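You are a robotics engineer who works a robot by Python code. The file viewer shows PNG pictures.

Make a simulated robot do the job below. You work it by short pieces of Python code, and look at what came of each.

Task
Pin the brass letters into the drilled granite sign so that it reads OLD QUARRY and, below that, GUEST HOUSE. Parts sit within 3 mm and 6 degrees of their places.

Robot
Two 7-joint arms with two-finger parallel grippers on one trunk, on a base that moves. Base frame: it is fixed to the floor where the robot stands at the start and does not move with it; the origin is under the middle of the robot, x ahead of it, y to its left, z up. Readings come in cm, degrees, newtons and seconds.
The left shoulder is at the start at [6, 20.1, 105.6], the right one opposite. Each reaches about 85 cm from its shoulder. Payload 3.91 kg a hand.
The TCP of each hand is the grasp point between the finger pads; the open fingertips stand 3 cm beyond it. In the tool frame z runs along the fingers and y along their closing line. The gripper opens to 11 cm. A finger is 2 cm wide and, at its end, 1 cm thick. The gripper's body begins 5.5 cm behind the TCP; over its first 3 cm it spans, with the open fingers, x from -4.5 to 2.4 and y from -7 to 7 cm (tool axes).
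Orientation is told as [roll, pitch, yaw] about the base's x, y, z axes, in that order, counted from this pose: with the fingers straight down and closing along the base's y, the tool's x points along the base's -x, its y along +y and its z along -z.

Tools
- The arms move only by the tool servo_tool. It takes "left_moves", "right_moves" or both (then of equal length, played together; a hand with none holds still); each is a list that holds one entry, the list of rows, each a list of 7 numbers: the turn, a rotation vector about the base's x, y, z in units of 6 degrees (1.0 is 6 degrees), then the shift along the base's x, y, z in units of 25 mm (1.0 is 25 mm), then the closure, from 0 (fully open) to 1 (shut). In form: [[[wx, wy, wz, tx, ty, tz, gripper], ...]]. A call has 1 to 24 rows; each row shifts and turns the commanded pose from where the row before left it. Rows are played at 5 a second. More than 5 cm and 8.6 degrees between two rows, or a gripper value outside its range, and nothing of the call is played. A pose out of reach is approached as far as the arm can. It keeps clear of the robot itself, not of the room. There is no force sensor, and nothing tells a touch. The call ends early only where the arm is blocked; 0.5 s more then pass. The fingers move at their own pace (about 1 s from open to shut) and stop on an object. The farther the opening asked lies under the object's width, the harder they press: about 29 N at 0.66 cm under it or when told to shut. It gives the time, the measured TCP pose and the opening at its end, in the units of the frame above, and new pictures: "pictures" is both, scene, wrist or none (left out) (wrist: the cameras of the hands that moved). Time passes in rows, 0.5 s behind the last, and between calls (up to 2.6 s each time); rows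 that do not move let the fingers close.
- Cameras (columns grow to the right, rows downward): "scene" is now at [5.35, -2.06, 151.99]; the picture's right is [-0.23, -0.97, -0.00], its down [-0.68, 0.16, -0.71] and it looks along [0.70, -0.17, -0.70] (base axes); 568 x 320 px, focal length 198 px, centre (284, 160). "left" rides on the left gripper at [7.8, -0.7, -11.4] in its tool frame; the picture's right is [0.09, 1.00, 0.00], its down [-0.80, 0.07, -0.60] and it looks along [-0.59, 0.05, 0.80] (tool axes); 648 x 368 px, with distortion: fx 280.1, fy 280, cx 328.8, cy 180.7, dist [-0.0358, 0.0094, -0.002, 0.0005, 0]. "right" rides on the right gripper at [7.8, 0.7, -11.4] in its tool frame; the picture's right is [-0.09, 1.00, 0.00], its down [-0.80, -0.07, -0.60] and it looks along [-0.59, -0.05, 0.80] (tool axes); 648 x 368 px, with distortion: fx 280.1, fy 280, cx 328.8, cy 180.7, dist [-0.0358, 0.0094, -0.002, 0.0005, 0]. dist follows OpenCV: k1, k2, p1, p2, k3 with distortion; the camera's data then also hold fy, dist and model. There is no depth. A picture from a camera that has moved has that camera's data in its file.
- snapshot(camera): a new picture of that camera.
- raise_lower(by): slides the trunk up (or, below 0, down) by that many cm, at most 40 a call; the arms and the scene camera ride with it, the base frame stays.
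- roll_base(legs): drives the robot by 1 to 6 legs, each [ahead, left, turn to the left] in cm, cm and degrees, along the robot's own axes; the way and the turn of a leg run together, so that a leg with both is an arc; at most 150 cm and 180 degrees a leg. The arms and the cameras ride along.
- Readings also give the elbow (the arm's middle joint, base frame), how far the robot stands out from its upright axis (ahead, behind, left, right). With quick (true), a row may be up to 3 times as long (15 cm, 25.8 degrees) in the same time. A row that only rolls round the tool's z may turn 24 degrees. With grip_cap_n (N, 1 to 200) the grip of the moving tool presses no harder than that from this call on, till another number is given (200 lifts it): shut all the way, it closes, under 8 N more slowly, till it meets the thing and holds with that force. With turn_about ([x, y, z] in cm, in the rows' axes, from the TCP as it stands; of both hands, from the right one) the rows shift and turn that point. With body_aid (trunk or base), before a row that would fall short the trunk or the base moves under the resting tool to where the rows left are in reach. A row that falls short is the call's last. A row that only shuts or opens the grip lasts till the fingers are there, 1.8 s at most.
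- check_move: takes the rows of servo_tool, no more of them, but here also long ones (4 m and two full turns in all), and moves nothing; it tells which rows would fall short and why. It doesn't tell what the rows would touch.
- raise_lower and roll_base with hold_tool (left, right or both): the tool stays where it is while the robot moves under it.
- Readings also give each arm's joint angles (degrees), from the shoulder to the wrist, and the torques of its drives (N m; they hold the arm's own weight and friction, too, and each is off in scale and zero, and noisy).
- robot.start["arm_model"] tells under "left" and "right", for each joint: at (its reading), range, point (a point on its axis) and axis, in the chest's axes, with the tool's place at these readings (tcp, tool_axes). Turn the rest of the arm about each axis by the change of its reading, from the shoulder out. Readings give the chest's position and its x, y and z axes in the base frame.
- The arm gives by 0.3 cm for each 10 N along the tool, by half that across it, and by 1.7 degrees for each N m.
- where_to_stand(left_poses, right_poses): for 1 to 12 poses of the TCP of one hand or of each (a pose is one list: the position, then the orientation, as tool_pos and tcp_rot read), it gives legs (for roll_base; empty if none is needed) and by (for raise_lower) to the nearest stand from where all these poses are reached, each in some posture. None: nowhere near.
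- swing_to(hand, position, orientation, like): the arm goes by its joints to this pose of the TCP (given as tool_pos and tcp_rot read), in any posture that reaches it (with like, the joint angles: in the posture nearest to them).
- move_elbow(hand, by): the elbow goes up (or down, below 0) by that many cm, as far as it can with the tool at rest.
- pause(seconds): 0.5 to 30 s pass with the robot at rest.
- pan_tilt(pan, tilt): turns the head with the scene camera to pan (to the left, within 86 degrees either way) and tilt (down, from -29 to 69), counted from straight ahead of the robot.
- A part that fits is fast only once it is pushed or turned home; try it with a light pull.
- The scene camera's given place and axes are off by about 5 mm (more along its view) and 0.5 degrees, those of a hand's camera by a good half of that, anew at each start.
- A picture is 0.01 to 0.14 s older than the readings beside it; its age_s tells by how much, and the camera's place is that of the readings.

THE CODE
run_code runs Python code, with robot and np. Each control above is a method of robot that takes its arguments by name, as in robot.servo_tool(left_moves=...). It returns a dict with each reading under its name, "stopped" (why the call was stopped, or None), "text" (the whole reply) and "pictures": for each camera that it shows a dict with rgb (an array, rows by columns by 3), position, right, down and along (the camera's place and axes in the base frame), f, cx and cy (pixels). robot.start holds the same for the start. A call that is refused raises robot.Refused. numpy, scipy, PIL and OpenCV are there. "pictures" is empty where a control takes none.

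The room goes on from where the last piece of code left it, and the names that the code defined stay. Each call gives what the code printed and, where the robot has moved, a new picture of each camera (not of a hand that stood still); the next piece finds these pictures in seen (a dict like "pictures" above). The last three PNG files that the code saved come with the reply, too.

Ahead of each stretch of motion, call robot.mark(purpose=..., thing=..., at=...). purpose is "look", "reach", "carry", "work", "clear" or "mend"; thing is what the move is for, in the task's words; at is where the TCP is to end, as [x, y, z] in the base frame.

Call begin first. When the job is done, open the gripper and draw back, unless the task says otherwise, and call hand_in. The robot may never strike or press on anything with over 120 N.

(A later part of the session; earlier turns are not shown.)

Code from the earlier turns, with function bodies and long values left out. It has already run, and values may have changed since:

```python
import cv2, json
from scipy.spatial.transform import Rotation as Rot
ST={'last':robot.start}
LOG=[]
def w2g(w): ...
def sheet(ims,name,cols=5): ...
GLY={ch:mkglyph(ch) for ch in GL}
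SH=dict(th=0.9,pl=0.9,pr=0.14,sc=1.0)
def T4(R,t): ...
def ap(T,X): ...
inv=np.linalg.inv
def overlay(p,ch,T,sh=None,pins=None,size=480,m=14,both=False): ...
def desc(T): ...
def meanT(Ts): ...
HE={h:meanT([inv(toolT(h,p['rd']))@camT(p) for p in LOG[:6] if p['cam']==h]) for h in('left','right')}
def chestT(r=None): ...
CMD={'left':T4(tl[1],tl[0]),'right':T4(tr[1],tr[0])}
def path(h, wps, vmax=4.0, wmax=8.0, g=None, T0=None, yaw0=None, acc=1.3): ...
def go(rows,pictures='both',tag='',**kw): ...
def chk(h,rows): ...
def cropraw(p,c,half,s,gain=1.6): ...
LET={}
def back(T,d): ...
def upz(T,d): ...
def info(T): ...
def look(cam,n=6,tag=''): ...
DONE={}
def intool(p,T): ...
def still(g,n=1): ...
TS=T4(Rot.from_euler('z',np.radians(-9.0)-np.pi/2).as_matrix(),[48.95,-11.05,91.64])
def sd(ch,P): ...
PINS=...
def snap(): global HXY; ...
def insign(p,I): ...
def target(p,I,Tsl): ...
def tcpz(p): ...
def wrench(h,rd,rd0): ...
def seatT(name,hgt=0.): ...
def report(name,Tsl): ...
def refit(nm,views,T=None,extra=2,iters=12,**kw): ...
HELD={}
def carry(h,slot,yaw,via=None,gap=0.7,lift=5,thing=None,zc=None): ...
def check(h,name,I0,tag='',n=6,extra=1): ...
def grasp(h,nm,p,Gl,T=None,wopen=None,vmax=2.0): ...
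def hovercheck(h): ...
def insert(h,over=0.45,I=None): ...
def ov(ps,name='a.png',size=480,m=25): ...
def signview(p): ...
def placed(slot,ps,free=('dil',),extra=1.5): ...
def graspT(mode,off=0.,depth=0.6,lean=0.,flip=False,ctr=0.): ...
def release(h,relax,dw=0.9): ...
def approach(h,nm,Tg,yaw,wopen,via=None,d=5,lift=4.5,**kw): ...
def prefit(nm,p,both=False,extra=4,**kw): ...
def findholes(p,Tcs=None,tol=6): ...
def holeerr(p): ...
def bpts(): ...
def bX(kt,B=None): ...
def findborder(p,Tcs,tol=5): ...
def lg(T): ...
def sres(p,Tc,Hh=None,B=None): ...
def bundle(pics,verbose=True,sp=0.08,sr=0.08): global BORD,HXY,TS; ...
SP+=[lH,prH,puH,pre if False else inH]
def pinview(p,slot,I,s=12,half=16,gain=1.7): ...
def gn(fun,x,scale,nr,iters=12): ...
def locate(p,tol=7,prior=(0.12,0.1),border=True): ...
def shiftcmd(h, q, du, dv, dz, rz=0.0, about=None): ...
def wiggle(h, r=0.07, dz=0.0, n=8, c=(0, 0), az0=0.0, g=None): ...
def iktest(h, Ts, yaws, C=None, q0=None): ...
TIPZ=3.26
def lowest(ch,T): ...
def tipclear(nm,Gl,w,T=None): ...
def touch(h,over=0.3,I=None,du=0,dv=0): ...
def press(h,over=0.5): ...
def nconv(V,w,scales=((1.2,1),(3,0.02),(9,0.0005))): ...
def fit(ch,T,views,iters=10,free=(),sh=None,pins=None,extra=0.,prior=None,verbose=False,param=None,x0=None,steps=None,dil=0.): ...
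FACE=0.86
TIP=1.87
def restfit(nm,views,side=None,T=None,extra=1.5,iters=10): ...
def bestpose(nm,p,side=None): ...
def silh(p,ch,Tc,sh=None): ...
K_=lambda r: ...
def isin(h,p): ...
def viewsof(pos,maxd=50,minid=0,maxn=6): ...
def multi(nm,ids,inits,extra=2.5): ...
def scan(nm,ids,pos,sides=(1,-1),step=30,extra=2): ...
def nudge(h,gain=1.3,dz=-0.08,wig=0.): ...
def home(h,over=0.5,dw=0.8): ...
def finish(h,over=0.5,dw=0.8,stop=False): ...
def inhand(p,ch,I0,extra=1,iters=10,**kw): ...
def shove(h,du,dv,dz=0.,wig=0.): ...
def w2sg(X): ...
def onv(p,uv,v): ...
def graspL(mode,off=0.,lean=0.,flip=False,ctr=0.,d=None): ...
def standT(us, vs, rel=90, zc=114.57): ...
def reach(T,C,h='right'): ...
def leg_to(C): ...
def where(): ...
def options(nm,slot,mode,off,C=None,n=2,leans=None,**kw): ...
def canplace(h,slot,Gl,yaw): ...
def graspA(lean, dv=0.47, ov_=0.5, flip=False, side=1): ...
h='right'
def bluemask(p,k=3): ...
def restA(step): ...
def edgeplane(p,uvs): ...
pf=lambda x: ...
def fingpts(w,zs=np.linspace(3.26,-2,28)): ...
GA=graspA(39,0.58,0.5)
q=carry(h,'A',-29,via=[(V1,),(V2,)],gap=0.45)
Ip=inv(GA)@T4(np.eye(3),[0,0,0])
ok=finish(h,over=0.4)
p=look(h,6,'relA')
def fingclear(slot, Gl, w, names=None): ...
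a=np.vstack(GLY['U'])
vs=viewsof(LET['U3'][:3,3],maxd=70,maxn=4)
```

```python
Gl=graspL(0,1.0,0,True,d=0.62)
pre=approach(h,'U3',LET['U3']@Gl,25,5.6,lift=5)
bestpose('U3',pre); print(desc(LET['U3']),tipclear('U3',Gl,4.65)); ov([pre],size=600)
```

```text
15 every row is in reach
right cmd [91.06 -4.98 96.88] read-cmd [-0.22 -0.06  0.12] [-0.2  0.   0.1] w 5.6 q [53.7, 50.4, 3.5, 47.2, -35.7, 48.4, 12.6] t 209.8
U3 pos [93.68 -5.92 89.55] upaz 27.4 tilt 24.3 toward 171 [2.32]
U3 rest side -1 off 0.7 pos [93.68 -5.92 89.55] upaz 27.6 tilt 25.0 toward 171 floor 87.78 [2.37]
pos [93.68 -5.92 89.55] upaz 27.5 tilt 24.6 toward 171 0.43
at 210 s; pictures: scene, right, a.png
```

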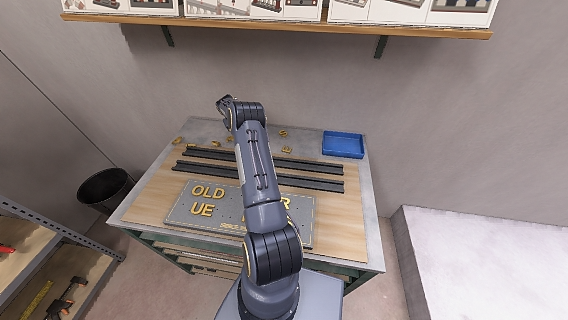

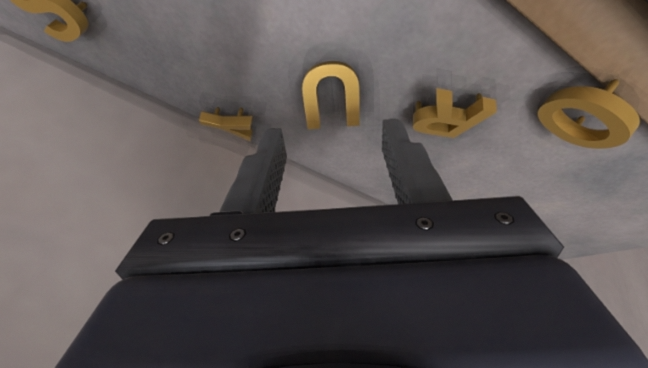

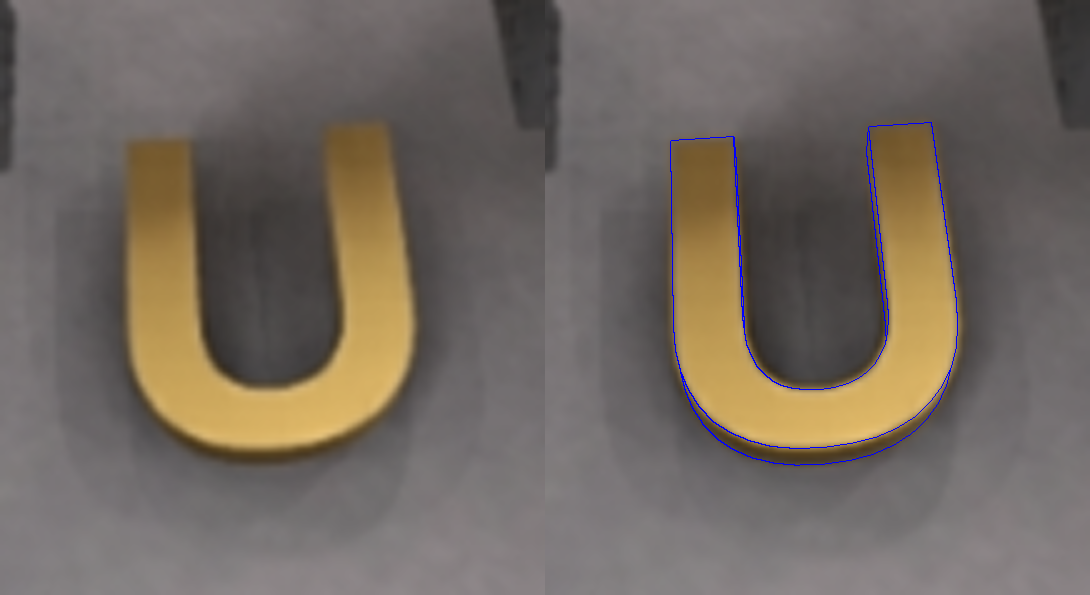

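```python
g=grasp(h,'U3',pre,Gl,wopen=4.65)
q=carry(h,'U3',-9,gap=0.35,lift=7) if 3.7<ST['last']['right_width']<4.0 else None
ov([g,q],size=440)
```

```text
grasp [93.6  -5.17 92.25] swing [ -3.6 -24.4] yaw 24.9
right cmd [93.6  -5.17 92.25] read-cmd [-0.19 -0.28  0.07] [-0.2 -0.2  0.1] w 3.86 q [55.7, 60.1, 4.4, 35.3, -34.2, 49.1, 8.7] t 212.9
in hand off plan [ 0.01 -0.    0.05] [-1.1  0.7 -0.2] [1.88]
hover [ 54.31 -12.77  96.27] swing [-0.9 -1. ] yaw -8.8
15 every row is in reach
right cmd [ 54.31 -12.77  96.27] read-cmd [-0.22 -0.28 -0.03] [ 0.  -0.  -0.3] w 3.86 q [44.8, 11.8, -3.9, 125.6, -27.9, 29.9, 58.3] t 216.3
holes 5 0.306 | moved in hand [-0.    0.    0.01] [0.2 0.1 0.2] [2.11]
I [ 1.   -0.01  2.58] [-0.9  0.8  0.1]
U3 tips-holes [[0.28, -0.29, 0.44], [0.28, -0.3, 0.44]] rot [ 0.   0.1 -0. ] above seat 1.452
sign pos [ 48.73 -10.98  91.48] upaz -9.1 tilt 0.1 toward 52
at 216 s; pictures: scene, right, a.png
```

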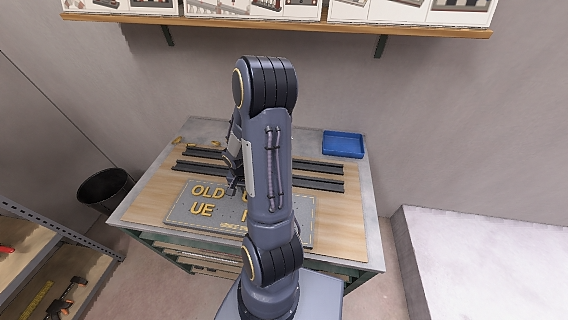

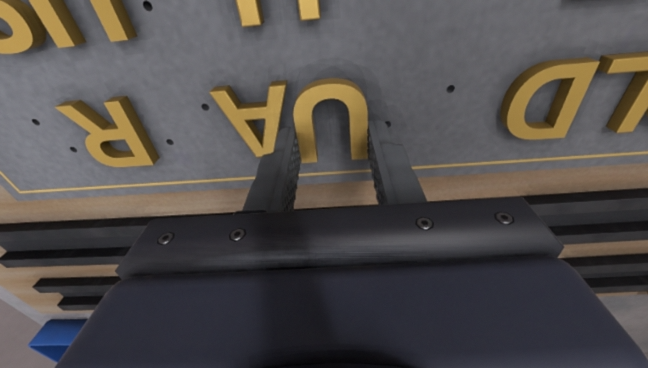

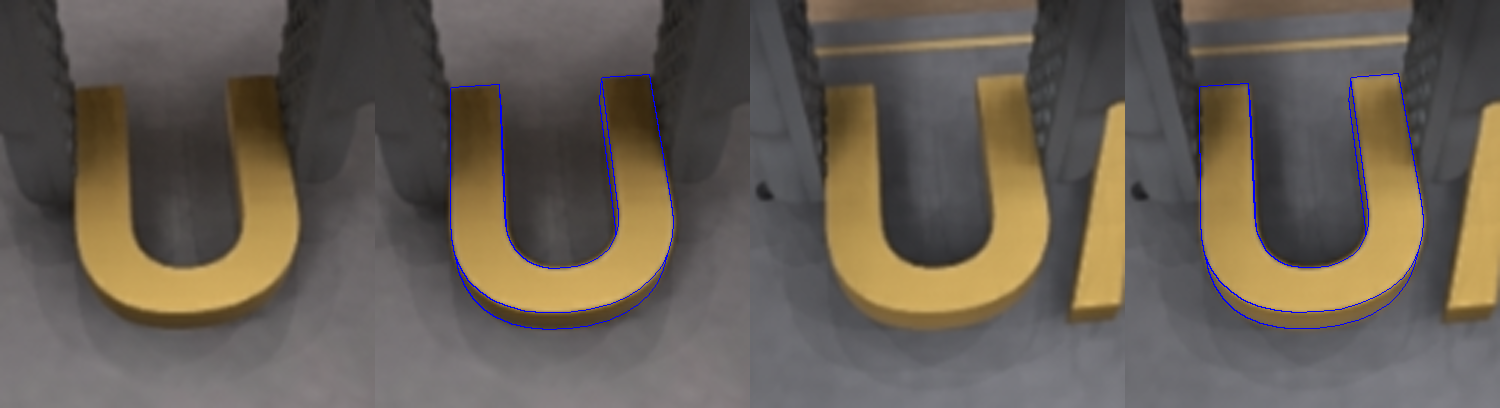

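```python
H=HELD[h]; H['I']=meanT(H['Is']); placed('A',[q]); ok=finish(h,over=0.4,dw=0.65); print(ok)
def after(h):
    s=HELD[h]['slot']; p=look(h,6,'rel'+s); locate(p); f=placed(s,[p]); p['fit']=dict(f,T=p['Tw']@p['Tcs']@f['T']); ov([p],size=500); return p
if ok: p=after(h)
```

```text
placed A [ 0.028 -0.012 -0.04 ] [ 0.1 -1.  -0. ] [2.46] 0.85
right cmd [ 54.65 -12.53  95.51] read-cmd [-0.19 -0.22  0.17] [-0.1 -0.   0.1] w 3.86 q [47.3, 13.7, -1.3, 124.7, -29.9, 29.1, 59.6] t 217.9
holes 5 0.217 | moved in hand [-0.002  0.001  0.005] [ 0.  -0.1  0.1] cost [2.11]
U3 tips-holes [[-0.0, 0.05, -0.32], [0.01, 0.06, -0.31]] rot [-0.1 -0.   0.3] above seat 0.695
U3 tips-holes [[-0.0, 0.05, -0.31], [0.02, 0.07, -0.31]] rot [-0.  -0.1  0.5] above seat 0.700
force [-2.  -0.8 -0.7] tcp [0.93  5.705 4.158]
right cmd [ 54.65 -12.53  94.42] read-cmd [-0.18 -0.29  0.56] [0.1 0.2 0.1] w 3.86 q [47.2, 15.1, -1.8, 124.7, -30.5, 27.6, 60.2] t 219.0
holes 4 0.202 | moved in hand [ 0.     0.006 -0.006] [ 0.2 -0.   0.1] cost [2.14]
U3 tips-holes [[-0.05, -0.01, -1.01], [-0.03, 0.01, -1.01]] rot [-0.1  0.1  0.4] above seat 0.001
U3 tips-holes [[-0.05, -0.0, -1.01], [-0.03, 0.02, -1.02]] rot [0.1 0.1 0.5] above seat -0.005
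force [ 4.1 -2.4  7.8] tcp [0.892 5.65  3.464]
right cmd [ 54.65 -12.53  94.84] read-cmd [-0.18 -0.27  0.16] [-0.2 -0.   0.1] w 4.56 q [46.8, 14.9, -2.0, 124.8, -30.7, 27.9, 60.6] t 220.5
True
placed U3 [-0.025  0.015  0.003] [-0.2 -0.   0.4] [2.37] 0.85
at 221 s; pictures: scene, right, a.png
```

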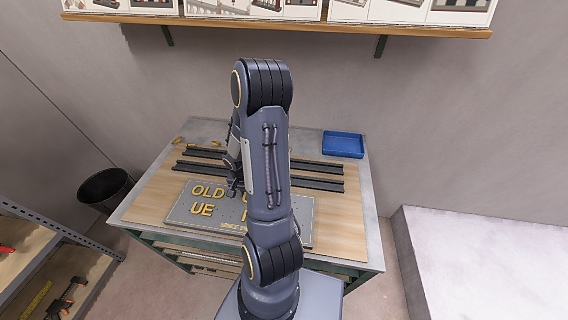

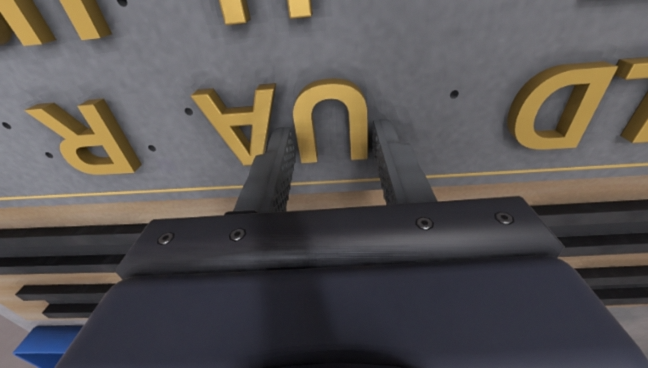

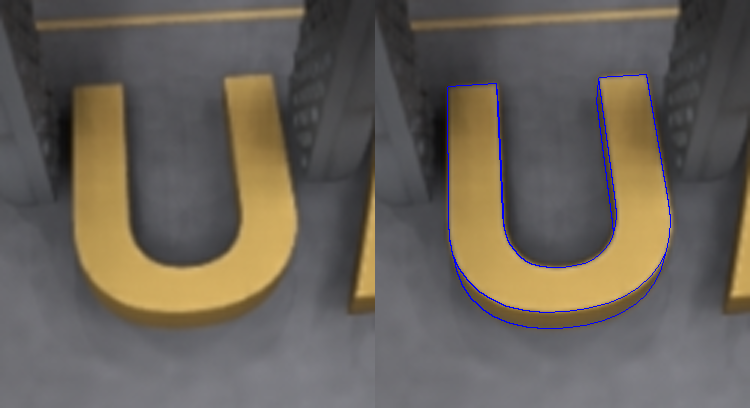

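```python
print(desc(LET['S2']))
vs=viewsof(LET['S2'][:3,3],maxd=60,maxn=5); print([(p['id'],p['tag']) for p in vs])
options('S2','S1',90,0.,n=3)
for ln in(24,-24,27,-27):
  for fl,yw in((True,81),(False,-99)):
    G=graspL(90,0,ln,fl); print(ln,fl,info(TS@seatT('S1')@G),fingclear('S1',G,5.3))
where()
print([ (k,np.round(HELD[k]['Gl'][:3,3],2)) for k in HELD])
a=GLY['S'][0]; print(a[np.argmax(a[:,1])],a[np.argmin(a[:,1])])
```

```text
pos [ 95.53 -26.22  89.65] upaz -139.9 tilt 0.2 toward 130
[(172, 'graspO1'), (169, 'preO1'), (11, 'survey2'), (145, 'preL')]
  S2 mode 90 lean 24 flip False [ 94.97 -25.55  92.2 ] swing [-18.5 -15.6] yaw 130.1 D 63.5 [  25.   63. -113.] | place D 23.3 [138.  -4.  89.] yaw -99
  S2 mode 90 lean 24 flip True [ 94.97 -25.55  92.2 ] swing [-18.5 -15.6] yaw -49.9 D 63.5 [25. 60. 57.] | place D 23.3 [138.  -3. -56.] yaw 81
  S2 mode 90 lean 27 flip False [ 94.88 -25.45  92.17] swing [-20.8 -17.5] yaw 130.1 D 62.9 [  29.   59. -109.] | place D 22.6 [140. -10.  77.] yaw -99
  S2 mode 90 lean 27 flip True [ 94.88 -25.45  92.17] swing [-20.8 -17.5] yaw -49.9 D 62.9 [29. 56. 59.] | place D 22.6 [140.  -7. -65.] yaw 81
  S2 mode 90 lean 30 flip False [ 94.79 -25.34  92.14] swing [-23.1 -19.5] yaw 130.1 D 62.3 [  33.   57. -105.] | place D 21.9 [141. -17.  65.] yaw -99
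  S2 mode 90 lean 30 flip True [ 94.79 -25.34  92.14] swing [-23.1 -19.5] yaw -49.9 D 62.3 [33. 53. 60.] | place D 21.9 [141. -10. -75.] yaw 81
24 True [47.11 -3.61 94.86] swing [23.7 -3.7] yaw 81.0 {'E1': 1.34, 'D': 2.14}
24 False [47.11 -3.61 94.86] swing [23.7 -3.7] yaw -99.0 {'E1': 1.34, 'D': 2.14}
-24 True [47.38 -1.91 94.86] swing [-23.7   3.8] yaw 81.0 {}
-24 False [47.38 -1.91 94.86] swing [-23.7   3.8] yaw -99.0 {}
27 True [47.09 -3.75 94.84] swing [26.7 -4.2] yaw 81.0 {'E1': 1.56, 'D': 2.24}
27 False [47.09 -3.75 94.84] swing [26.7 -4.2] yaw -99.0 {'E1': 1.56, 'D': 2.24}
-27 True [47.4  -1.77 94.84] swing [-26.7   4.2] yaw 81.0 {}
-27 False [47.4  -1.77 94.84] swing [-26.7   4.2] yaw -99.0 {}
base [5.5, -25.08, 74.7] axis [[ 20.7 -40.7 114.6]] right shoulder [[ 17.  -20.1 114.6]]
[('right', array([0.  , 1.  , 2.64])), ('left', array([0.  , 0.  , 2.66]))]
[0.04311568 2.31706884] [ 0.03034067 -2.31387509]
at 221 s; pictures: none, as the robot has not moved
```

```python
def support(ch,mode,tol=0.03):
    c=GLY[ch][0]; d=np.vstack([c+(np.roll(c,-1,0)-c)*t for t in np.linspace(0,1,12,endpoint=False)]); a=np.radians(mode); n=np.array([np.cos(a),np.sin(a)]); e=np.array([-n[1],n[0]]); s=d@n
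    hi=d[s>s.max()-tol]@e; lo=d[s<s.min()+tol]@e
    return s.max()-s.min(),(s.max()+s.min())/2,np.round([hi.min(),hi.max()],2),np.round([lo.min(),lo.max()],2)
vs=viewsof(LET['G'][:3,3],maxd=50,maxn=4); print([(p['id'],p['tag']) for p in vs]); print(desc(LET['G']),lowest('G',LET['G']))
sheet([overlay(p,'G',LET['G'],size=440,both=True,m=20) for p in vs],'a.png',2)
for m in(0,-10,-20,-30,-35,-40,-45,-50,-55,-60):
    w,c,hi,lo=support('G',m); off=(hi.mean()+lo.mean())/2 if m else -0.1
    for ln in(21,30):
        G=graspL(m,off,ln,True,c,d=0.8); Tg=LET['G']@G; qq,D=reach(Tg,chestT())
        print(m,ln,'w %.2f ctr %.2f'%(w,c),hi,lo,'table',tipclear('G',G,w+0.6),fingclear('G',G,w-0.08),fingclear('G',G,w+0.45),'D %.1f'%D,info(Tg))
```

```text
[(18, 'graspH'), (15, 'preH'), (46, 'preU1'), (190, 'hoverR1')]
pos [ 83.11 -14.01  90.16] upaz -14.0 tilt 38.4 toward -20 88.05991888950794
0 21 w 4.41 ctr 0.00 [-1.55  0.12] [-0.44  0.48] table 1.08 {'U1': -0.27} {'U1': -0.44} D 63.7 [ 84.01 -14.4   92.7 ] swing [ 7.4 15.9] yaw -15.8
0 30 w 4.41 ctr 0.00 [-1.55  0.12] [-0.44  0.48] table 1.31 {'U1': -0.27} {'U1': -0.44} D 60.4 [ 83.65 -14.3   92.9 ] swing [4.9 7.3] yaw -16.0
-10 21 w 4.67 ctr 0.11 [-1.15 -0.99] [-0.19  0.6 ] table 1.24 {'U1': -0.47} {'U1': -0.47} D 64.1 [ 83.78 -14.24  92.92] swing [ 4.  17.2] yaw -24.6
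-10 30 w 4.67 ctr 0.11 [-1.15 -0.99] [-0.19  0.6 ] table 1.47 {'U1': -0.46} {'U1': -0.47} D 61.1 [ 83.44 -14.08  93.11] swing [0.2 9. ] yaw -24.3
-20 21 w 4.87 ctr 0.16 [-0.73 -0.68] [-0.07  0.58] table 0.76 {'U1': -0.47} {'U1': -0.47} D 65.0 [ 83.96 -14.21  92.79] swing [ 0.8 18.9] yaw -33.4
-20 30 w 4.87 ctr 0.16 [-0.73 -0.68] [-0.07  0.58] table 0.99 {'U1': -0.46} {'U1': -0.47} D 62.5 [ 83.66 -13.98  92.98] swing [-4.2 11.4] yaw -32.6
-30 21 w 4.99 ctr 0.18 [-0.31 -0.22] [-0.1   0.52] table 0.33 {'U1': -0.46} {'U1': -0.46} D 66.1 [ 84.13 -14.21  92.66] swing [-2.1 21.1] yaw -42.2
-30 30 w 4.99 ctr 0.18 [-0.31 -0.22] [-0.1   0.52] table 0.56 {'U1': -0.46} {'U1': -0.47} D 64.0 [ 83.87 -13.92  92.84] swing [-8.2 14.3] yaw -41.0
-35 21 w 5.02 ctr 0.17 [-0.12  0.01] [-0.13  0.49] table 0.14 {'U1': -0.46} {'U1': -0.46} D 66.7 [ 84.21 -14.21  92.6 ] swing [-3.4 22.4] yaw -46.7
-35 30 w 5.02 ctr 0.17 [-0.12  0.01] [-0.13  0.49] table 0.37 {'U1': -0.45} {'U1': -0.44} D 64.8 [ 83.97 -13.9   92.76] swing [-10.1  16. ] yaw -45.2
-40 21 w 5.02 ctr 0.17 [0.02 0.25] [-0.19  0.42] table -0.01 {'U1': -0.45} {'U1': -0.46} D 67.3 [ 84.28 -14.2   92.56] swing [-4.6 23.7] yaw -51.2
-40 30 w 5.02 ctr 0.17 [0.02 0.25] [-0.19  0.42] table 0.22 {'U1': -0.27} {'U1': -0.29} D 65.7 [ 84.06 -13.87  92.7 ] swing [-11.8  17.9] yaw -49.5
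-45 21 w 5.00 ctr 0.14 [0.11 0.48] [-0.23  0.38] table -0.15 {'U1': -0.46} {'U1': -0.46} D 67.9 [ 84.35 -14.2   92.51] swing [-5.7 25.1] yaw -55.7
-45 30 w 5.00 ctr 0.14 [0.11 0.48] [-0.23  0.38] table 0.09 {'U1': -0.02} {'U1': -0.02} D 66.5 [ 84.16 -13.84  92.64] swing [-13.3  19.8] yaw -53.8
-50 21 w 4.96 ctr 0.12 [0.16 0.71] [-0.29  0.32] table -0.25 {'U1': -0.21} {'U1': -0.21} D 68.5 [ 84.41 -14.19  92.46] swing [-6.7 26.6] yaw -60.2
-50 30 w 4.96 ctr 0.12 [0.16 0.71] [-0.29  0.32] table -0.05 {'U1': 0.24} {'U1': 0.24} D 67.4 [ 84.24 -13.81  92.58] swing [-14.7  21.9] yaw -58.1
-55 21 w 4.92 ctr 0.10 [0.18 0.88] [-0.33  0.26] table -0.32 {'U1': 0.05} {'U1': 0.05, 'O1': 2.04} D 69.1 [ 84.46 -14.17  92.43] swing [-7.5 28.2] yaw -64.8
-55 30 w 4.92 ctr 0.10 [0.18 0.88] [-0.33  0.26] table -0.19 {'U1': 0.51} {'U1': 0.51} D 68.3 [ 84.33 -13.78  92.53] swing [-15.9  24.1] yaw -62.5
-60 21 w 4.86 ctr 0.08 [0.17 0.91] [-0.37  0.26] table -0.36 {'U1': 0.32, 'O1': 1.98} {'U1': 0.32, 'O1': 1.83} D 69.7 [ 84.51 -14.14  92.4 ] swing [-8.2 29.9] yaw -69.4
-60 30 w 4.86 ctr 0.08 [0.17 0.91] [-0.37  0.26] table -0.31 {'U1': 0.78} {'U1': 0.78} D 69.2 [ 84.4  -13.73  92.49] swing [-17.   26.3] yaw -66.9
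at 221 s; pictures: a.png
```

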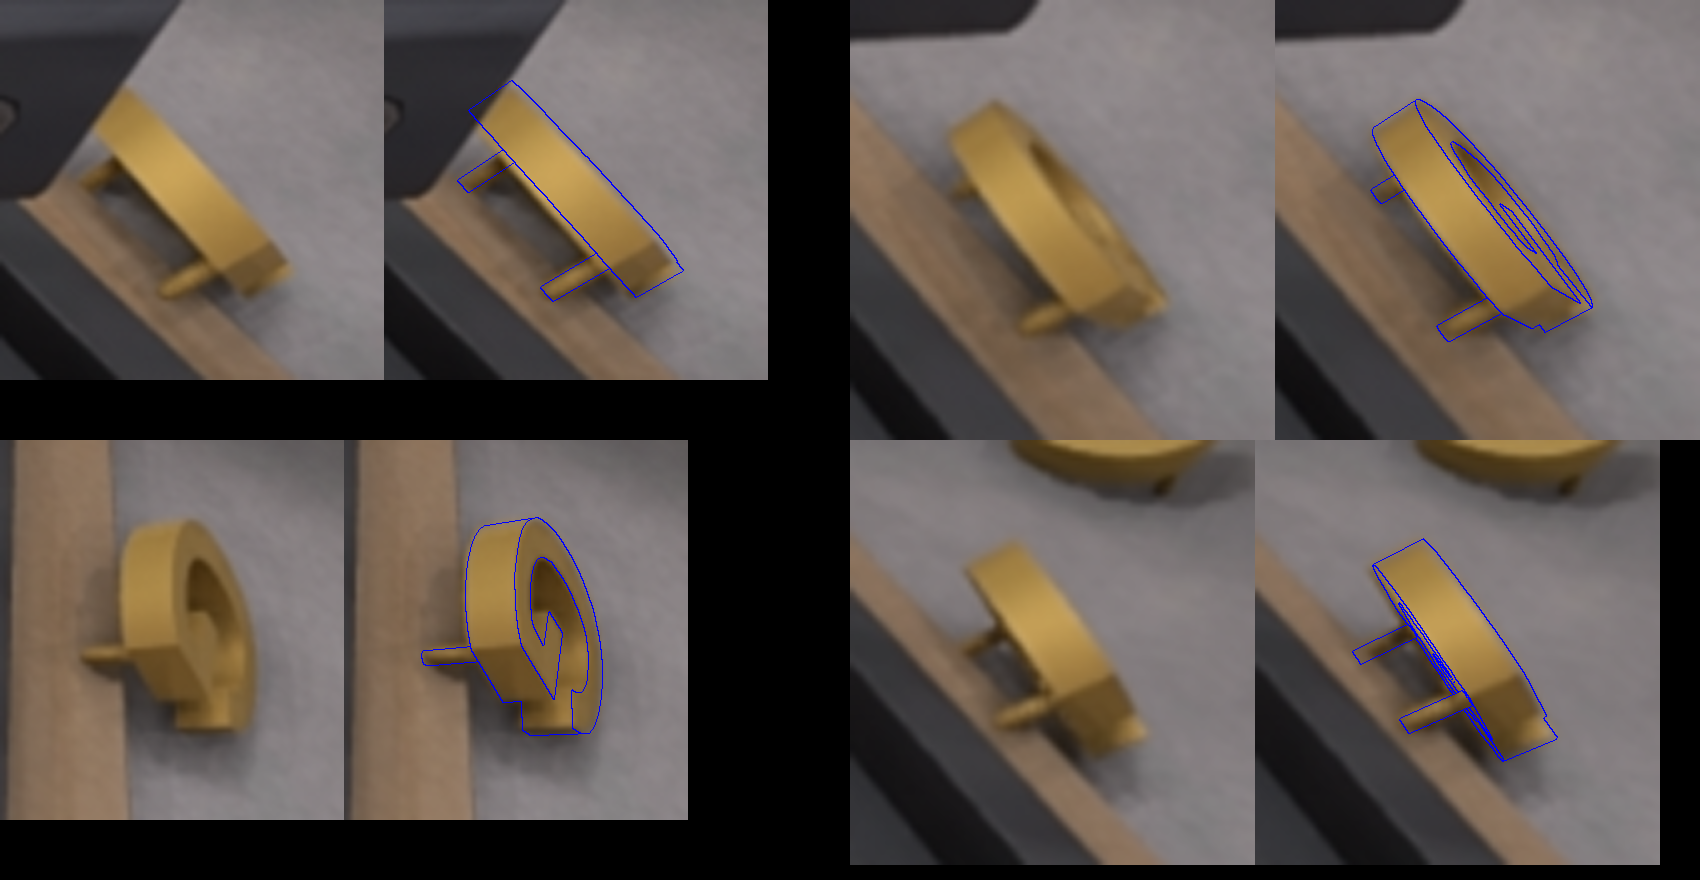

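```python
Gl=graspL(0,0.06,24,True,0.,d=0.64); print(np.round(ap(Gl,[[1,0,TIPZ],[-1,0,TIPZ]]),2))
Tg=LET['G']@Gl; Tp=TS@seatT('G')@Gl
iktest(h,[upz(CMD[h],5),back(Tg,5),Tg,upz(Tg,7),upz(Tp,4),Tp],[-9,-16,-16,-16,-9,-9])
t=chk(h,path(h,[(upz(CMD[h],5),),(back(Tg,5),-16),(Tg,-16),(upz(Tg,7),-16),(upz(Tp,4),-9),(Tp,-9)])); print(t)
if t.startswith('every'):
    pre=approach(h,'G',Tg,-16,5.8,lift=5)
    prefit('G',pre); print(lowest('G',LET['G']),w2sg(ap(LET['G'],np.c_[PINS['G'],[-TIP]*2]))); ov([pre],size=600)
```

```text
[[-0.   -0.39 -0.64]
 [ 0.    1.44  0.17]]
   [ 54.65 -12.53  99.84] swing [-0.9 -1. ] yaw -8.7 [ 47.   7.   1. 123. -25.  37.  56.] err 0.00
   [ 85.23 -15.    97.64] swing [ 6.6 13. ] yaw -15.9 [67. 59.  1. 21. -1. 94. 24.] err 0.02
   [ 84.11 -14.43  92.8 ] swing [ 6.6 13. ] yaw -15.9 [67. 59.  1. 30. -1. 85. 24.] err 0.01
   [ 84.11 -14.43  99.8 ] swing [ 6.6 13. ] yaw -15.9 [66. 53.  1. 29. -1. 92. 25.] err 0.01
   [48.62 11.05 99.06] swing [ -3.7 -23.7] yaw -9.0 [-10.  36. -18. 105. -50.  46. 116.] err 0.01
   [48.62 11.05 95.06] swing [ -3.7 -23.7] yaw -9.0 [ -9.  41. -19. 105. -52.  40. 121.] err 0.02
every row is in reach
12 every row is in reach
right cmd [ 85.23 -15.    97.64] read-cmd [-0.29 -0.37  0.06] [-0.1  0.   0. ] w 5.83 q [67.2, 56.7, 1.9, 25.2, -1.3, 91.6, 23.7] t 223.3
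G pos [ 83.21 -13.91  89.75] upaz -14.5 tilt 38.4 toward -20 [2.31]
87.64725149260397 [[-4.3 34.3 87.7]
 [-0.9 32.1 88.9]]
at 223 s; pictures: scene, right, a.png
```

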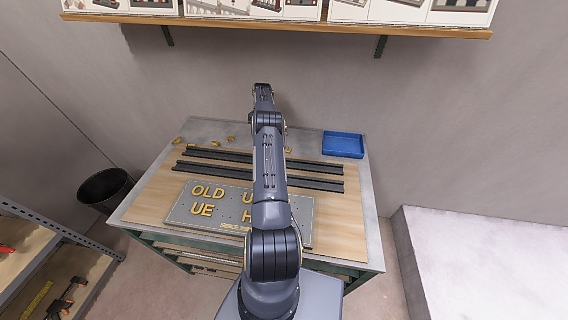

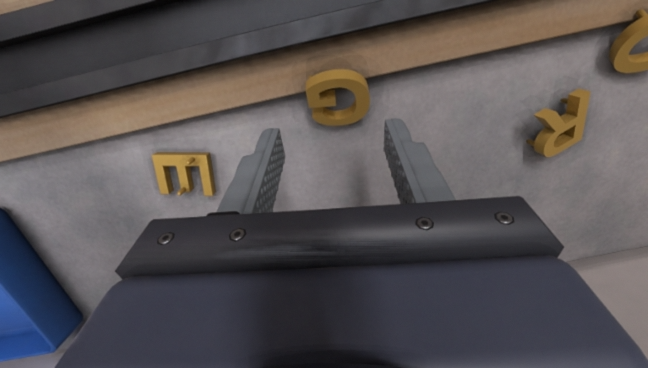

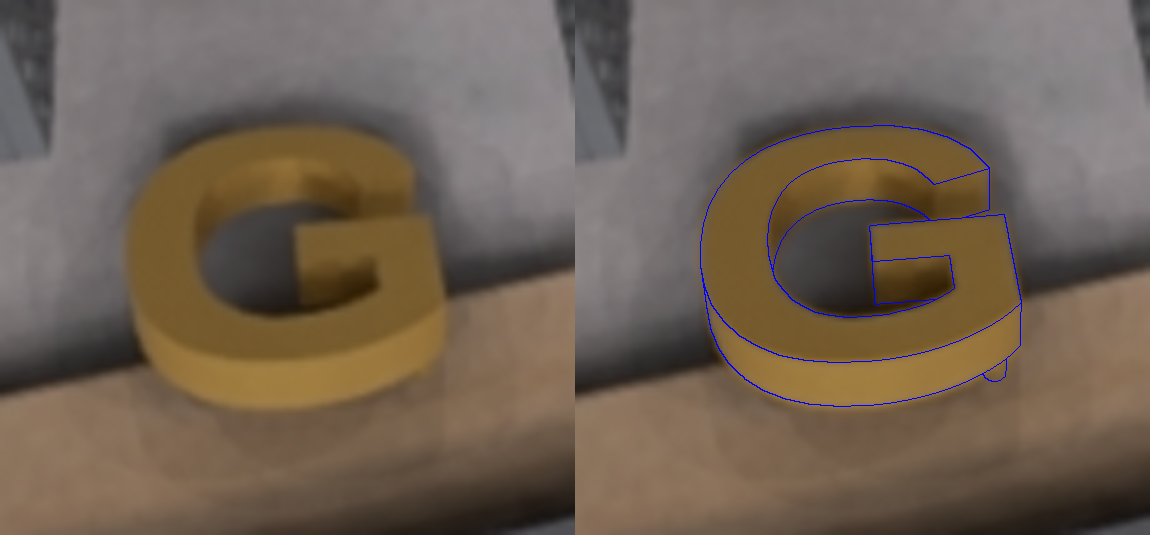

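```python
def descend(h,nm,p,Gl,wopen,vmax=2.0,via=None):
    Tg=p['cmd']@intool(p,LET[nm])@Gl; print('grasp',info(Tg)); wp=[(Tg,None,w2g(wopen))]
    lat=(inv(Tg)@CMD[h])[:3,3]
    if via is not None: wp=[(Tg@T4(np.eye(3),v),None,wp[0][2]) for v in via]+wp
    elif np.hypot(lat[0],lat[1])>0.5 and lat[2]<-3: wp=[(back(Tg,2.0),None,wp[0][2])]+wp
    rows=path(h,wp,vmax=vmax); t=chk(h,rows)
    if not t.startswith('every'): print(t); return None
    r=go({h:rows},tag='down'+nm); q=look(h,6,'down'+nm); I,f=inhand(q,nm[0],inv(Gl),extra=2,iters=12); d=Gl@I
    print('off plan',np.round(d[:3,3],2),np.round(Rot.from_matrix(d[:3,:3]).as_rotvec(degrees=True),1),f['cost'],'tip corners',np.round(ap(inv(I),[[1,0,TIPZ],[-1,0,TIPZ]]),2).tolist()); q['fit']=f; q['I']=I
    return q
def close(h,nm,q,Gl,fix=False):
    rows=[]
    if fix:
        Tg=q['cmd']@q['I']@Gl; Tg[:3,:3]=CMD[h][:3,:3]; rows=path(h,[(Tg,)],vmax=0.4)
    r=go({h:rows+still(1.0)},tag='grasp'+nm)
    g=look(h,6,'grasp'+nm); I,f=inhand(g,nm[0],inv(Gl),extra=2,iters=12); d=Gl@I
    print('in hand off plan',np.round(d[:3,3],2),np.round(Rot.from_matrix(d[:3,:3]).as_rotvec(degrees=True),1),f['cost'],'tip corners',np.round(ap(inv(I),[[1,0,TIPZ],[-1,0,TIPZ]]),2).tolist())
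    HELD[h]=dict(nm=nm,I=I,Is=[I],Gl=Gl); g['fit']=f; return g
d_=descend(h,'G',pre,Gl,5.1); ov([d_],size=500)
```

```text
grasp [ 84.5  -14.    92.45] swing [ 6.4 13.1] yaw -16.1
right cmd [ 84.5  -14.    92.45] read-cmd [-0.22 -0.28 -0.02] [ 0.  -0.   0.3] w 5.16 q [66.8, 59.7, 1.7, 29.0, -1.2, 84.8, 24.1] t 224.7
off plan [ 0.06 -0.13  0.04] [-0.2  0.  -0.4] [2.26] tip corners [[-0.06, -0.26, -0.68], [-0.07, 1.57, 0.14]]
at 225 s; pictures: scene, right, a.png
```

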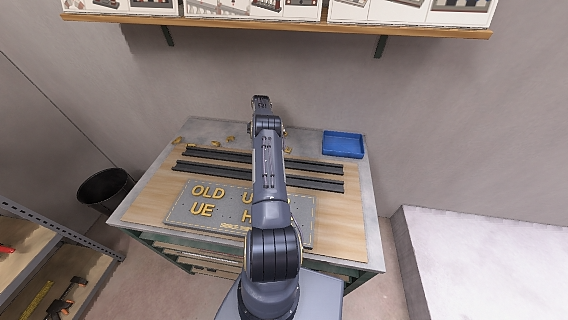

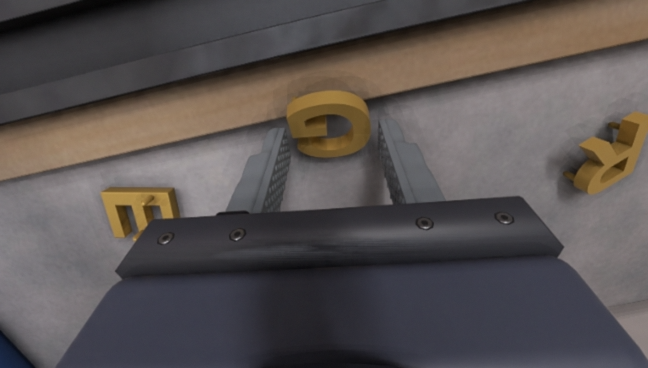

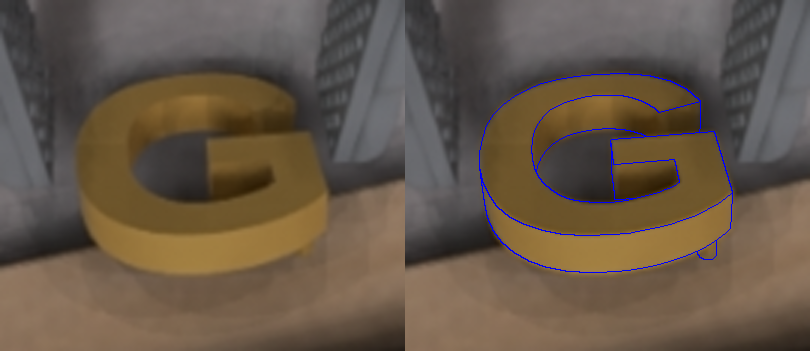

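```python
g=close(h,'G',d_,Gl,fix=True)
q=carry(h,'G',-9,gap=0.35,lift=7) if 4.2<ST['last']['right_width']<4.45 else None
ov([g,q],size=440)
```

```text
right cmd [ 84.42 -14.04  92.55] read-cmd [-0.12 -0.2   0.06] [ 0.1  0.2 -0.1] w 4.31 q [66.8, 59.4, 1.6, 29.3, -1.2, 85.0, 24.5] t 226.6
in hand off plan [ 0.01 -0.01 -0.05] [-0.2 -0.2 -0.2] [2.39] tip corners [[-0.01, -0.38, -0.59], [-0.01, 1.44, 0.23]]
hover [48.62 11.04 96.47] swing [ -3.5 -23.9] yaw -8.8
16 every row is in reach
right cmd [48.62 11.04 96.47] read-cmd [-0.18 -0.09 -0.02] [-0.1  0.3 -0.2] w 4.31 q [-8.9, 38.7, -17.7, 106.0, -52.4, 42.5, 120.3] t 230.9
holes 6 0.533 | moved in hand [ 0.    0.02 -0.03] [ 0.2 -0.   1.2] [1.43]
I [ 0.4  -0.01  2.91] [ 0.1 -0.3  1. ]
G tips-holes [[0.2, -0.45, 0.25], [0.24, -0.38, 0.26]] rot [ 0.  -0.2  1. ] above seat 1.265
sign pos [ 49.17 -10.93  91.49] upaz -9.0 tilt 0.1 toward -73
at 231 s; pictures: scene, right, a.png
```

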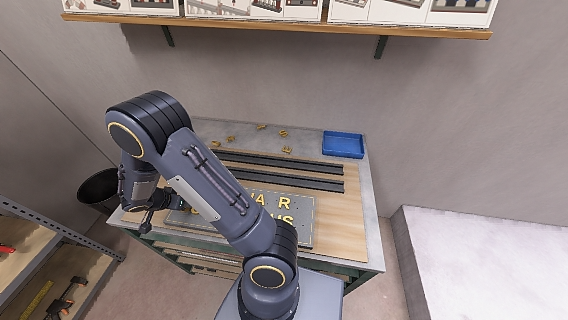

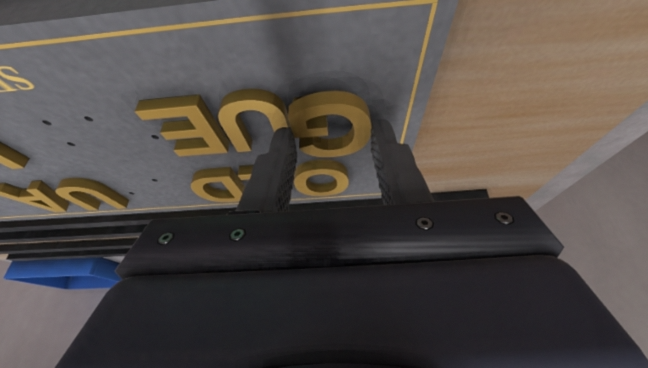

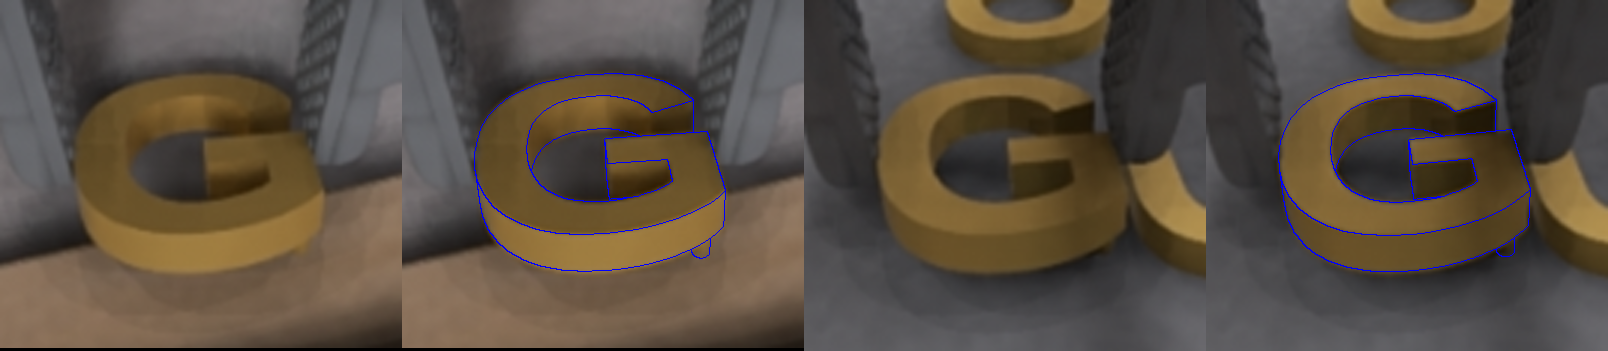

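```python
H=HELD[h]; print(holeerr(q),len(q['bs']),np.round(np.sqrt(np.diag(q['hcov'])),4))
own=cv2.dilate(silh(q,'G',inv(HE[h])@H['I']),K_(7))>0
for s in('U1','E1','O1','D'): placed(s,[dict(q,occ=q['occ']|own)])
q2=check(h,'G',H['I'],'hoverG2',n=10)
sheet(pinview(q2,'G',q2['I']),'b.png',4)
sheet([cropraw(g,(328,128),55,8),cropraw(q2,(328,128),55,8,2.0)],'a.png',2)
```

```text
{'Q.0': [0.09, 0.02], 'Q.1': [0.03, -0.1], 'S1.0': [0.04, 0.11], 'S1.1': [0.01, 0.1], 'T.0': [-0.07, 0.04], 'T.1': [0.04, 0.01]} 30 [0.0197 0.0114 0.0108 0.0007 0.0008 0.0006]
placed U1 [0.026 0.056 0.024] [ 0.2  0.3 -0.1] [2.03] 0.85
placed E1 [ 0.068  0.101 -0.037] [0.2 0.  0.1] [2.86] 0.85
placed O1 [-0.02   0.068 -0.026] [-0.2 -0.2  0.1] [2.68] 0.85
placed D [ 0.057  0.087 -0.01 ] [-0.1 -0.3  0.1] [2.64] 0.85
holes 6 0.527 | moved in hand [-0.    -0.003  0.002] [-0. -0.  0.] cost [1.45]
G tips-holes [[0.2, -0.45, 0.25], [0.24, -0.38, 0.26]] rot [ 0.  -0.2  1. ] above seat 1.265
G tips-holes [[0.2, -0.45, 0.25], [0.24, -0.39, 0.26]] rot [ 0.  -0.2  1.1] above seat 1.267
at 231 s; pictures: b.png, a.png
```

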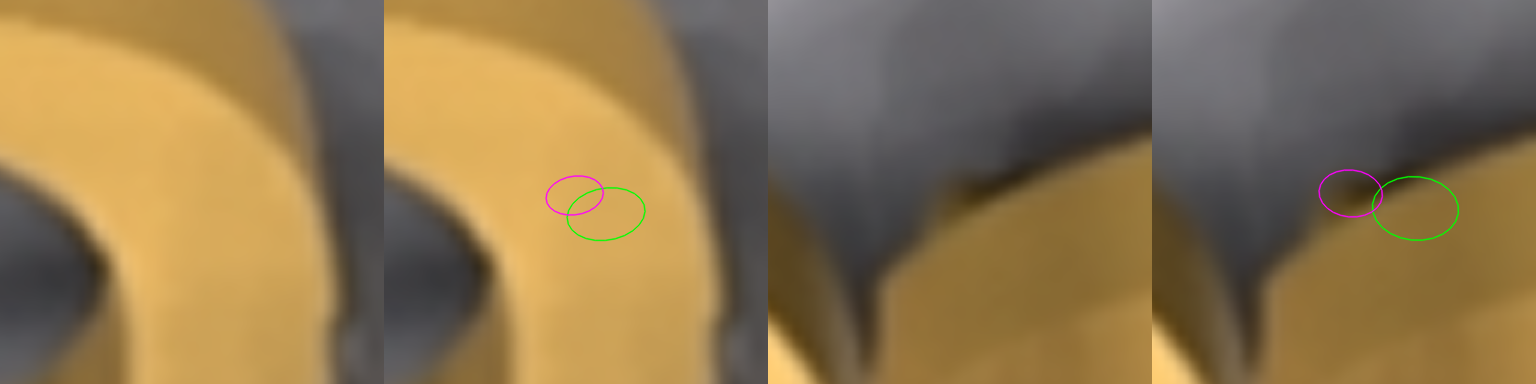

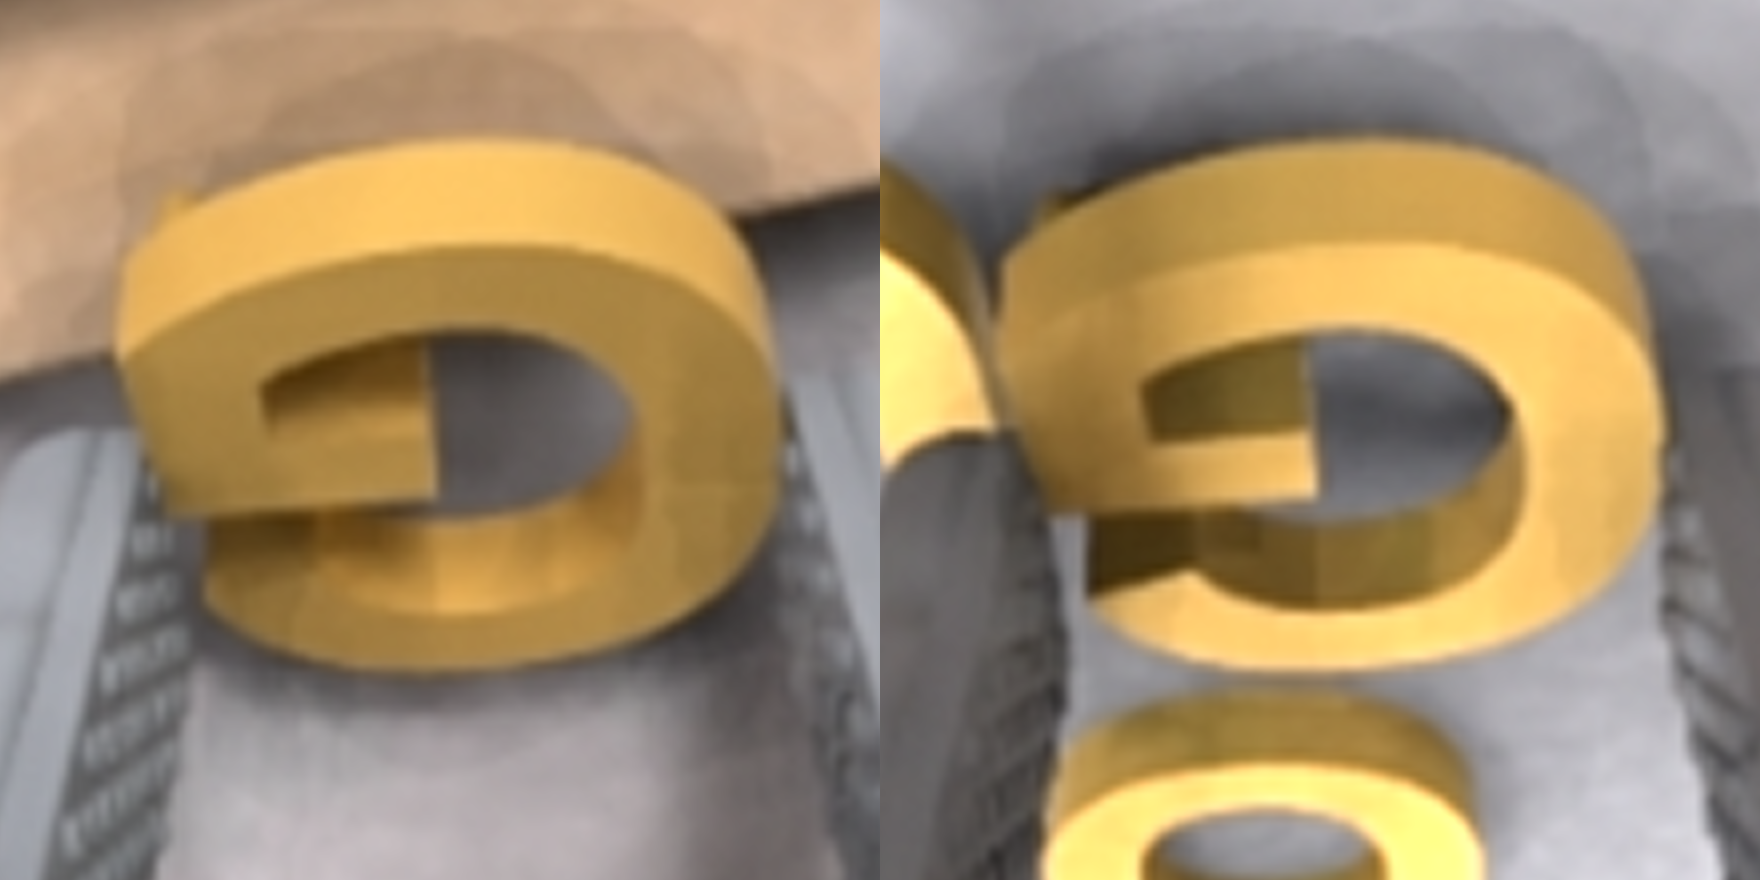

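```python
import io,contextlib
def quiet(f,*a,**k):
    with contextlib.redirect_stdout(io.StringIO()): return f(*a,**k)
def seen_ok(p,s,maxd=26):
    Tc=p['Tcs']@seatT(s)
    if np.linalg.norm(Tc[:3,3])>maxd or Tc[2,3]<4: return False
    m=silh(p,s[0],Tc,dict(SH,pl=0.01))>0
    return m.sum()>250 and p['occ'][m].mean()<0.15 and not(m[0].any() or m[-1].any() or m[:,0].any() or m[:,-1].any())
OFFS={}
def survey_offsets(slots,maxn=4):
    for s in slots:
        o=[];seen_=set()
        for p in LOG[DONE[s]:]:
            if p['cam']=='scene' or 'Tcs' not in p or p.get('hrms',9)>0.6 or len(p['hs'])<4 or not seen_ok(p,s): continue
            c=inv(p['Tcs'])[:3,3]; key=tuple(np.round(c/4))
            if key in seen_: continue
            seen_.add(key); f=quiet(placed,s,[p],extra=0.5); d=inv(seatT(s))@f['T']
            if f['cost'][0]<4: o.append(np.r_[d[:3,3],Rot.from_matrix(d[:3,:3]).as_rotvec(degrees=True)[2]]); print(s,p['id'],p['tag'],np.round(c-seatT(s)[:3,3]),np.round(o[-1],3),f['cost'])
        if o: OFFS[s]=np.median(o,0)
survey_offsets(['U1','E1','O1','D','L']); print(OFFS)
```

```text
U1 120 hoverE1 [12.  0. 15.] [-0.087  0.037 -0.148 -0.886] [3.73]
U1 245 hoverG [ -5. -13.  11.] [ 0.026  0.057  0.025 -0.093] [2.13]
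E1 133 hoverD [ 9.  7. 16.] [ 0.024  0.024 -0.024 -0.016] [2.86]
E1 245 hoverG [-10. -13.  11.] [ 0.073  0.109 -0.046  0.093] [2.84]
O1 245 hoverG [ -2. -20.  11.] [-0.018  0.095 -0.041 -0.363] [3.14]
D 226 hoverU3 [12. -7. 15.] [0.018 0.058 0.001 0.335] [2.]
{'U1': array([-0.03057226,  0.04687253, -0.06162038, -0.48968672]), 'E1': array([ 0.04836666,  0.06643274, -0.03470348,  0.03810372]), 'O1': array([-0.01780678,  0.09450089, -0.04077253, -0.36306584]), 'D': array([0.0179604 , 0.05822955, 0.00096049, 0.33489338])}
at 231 s; pictures: none, as the robot has not moved
```

```python
H['I']=meanT([q['fit'] and H['Is'][-1],q2['I']]); p=touch(h,0.34,du=0.02,dv=0.04); print(isin(h,p))
sheet(pinview(p,'G',p['I']),'b.png',4); ov([p],size=500)
```

```text
right cmd [49.1  11.17 95.87] read-cmd [-0.27 -0.25 -0.05] [ 0.2 -0.   0.2] w 4.31 q [-8.5, 39.9, -18.3, 105.4, -52.7, 41.5, 121.4] t 232.8
holes 6 0.55 | moved in hand [-0.001  0.039 -0.03 ] [ 0.1  0.1 -0.1] cost [1.6]
G tips-holes [[0.01, 0.02, -0.37], [0.02, 0.03, -0.39]] rot [0.2 0.2 0.2] above seat 0.627
G tips-holes [[0.0, 0.06, -0.4], [0.01, 0.07, -0.43]] rot [0.3 0.3 0.1] above seat 0.597
force [ 0.4 -1.1  1. ] tcp [-21.684  -3.701   4.311]
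True
at 233 s; pictures: scene, right, b.png, a.png
```

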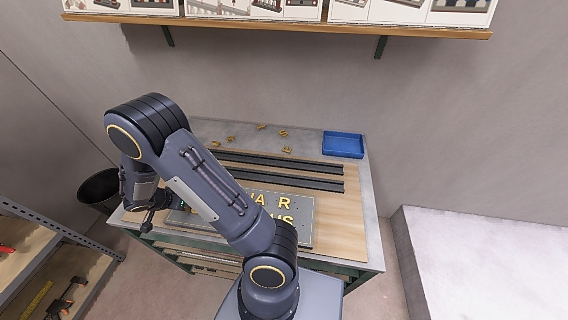

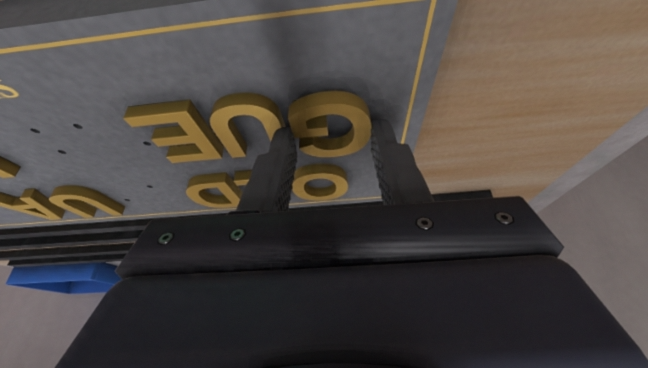

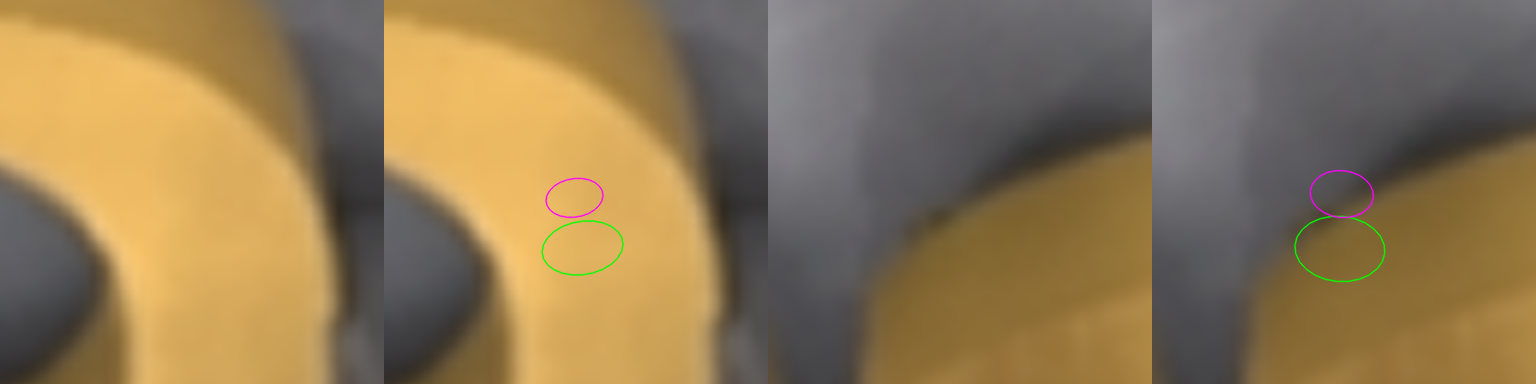

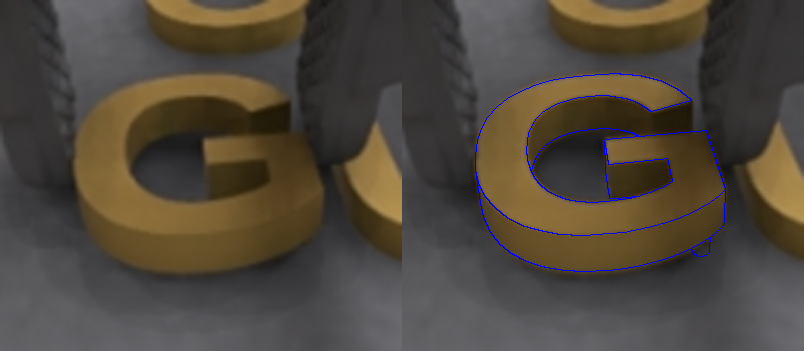

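```python
release(h,0,0.6); p=after(h); own=cv2.dilate(silh(p,'G',p['Tcs']@seatT('G')),K_(5))>0; placed('U1',[dict(p,occ=p['occ']|own)])
```

```text
right cmd [49.1  11.17 95.87] read-cmd [-0.25 -0.25 -0.01] [ 0.1 -0.   0.2] w 4.94 q [-8.5, 39.8, -18.3, 105.4, -52.6, 41.6, 121.2] t 234.0
placed G [0.01  0.041 0.002] [-0.1 -0.1 -0.6] [1.58] 0.85
placed U1 [0.024 0.057 0.017] [ 0.1  0.2 -0.2] [1.95] 0.85
at 234 s; pictures: scene, right, a.png
```

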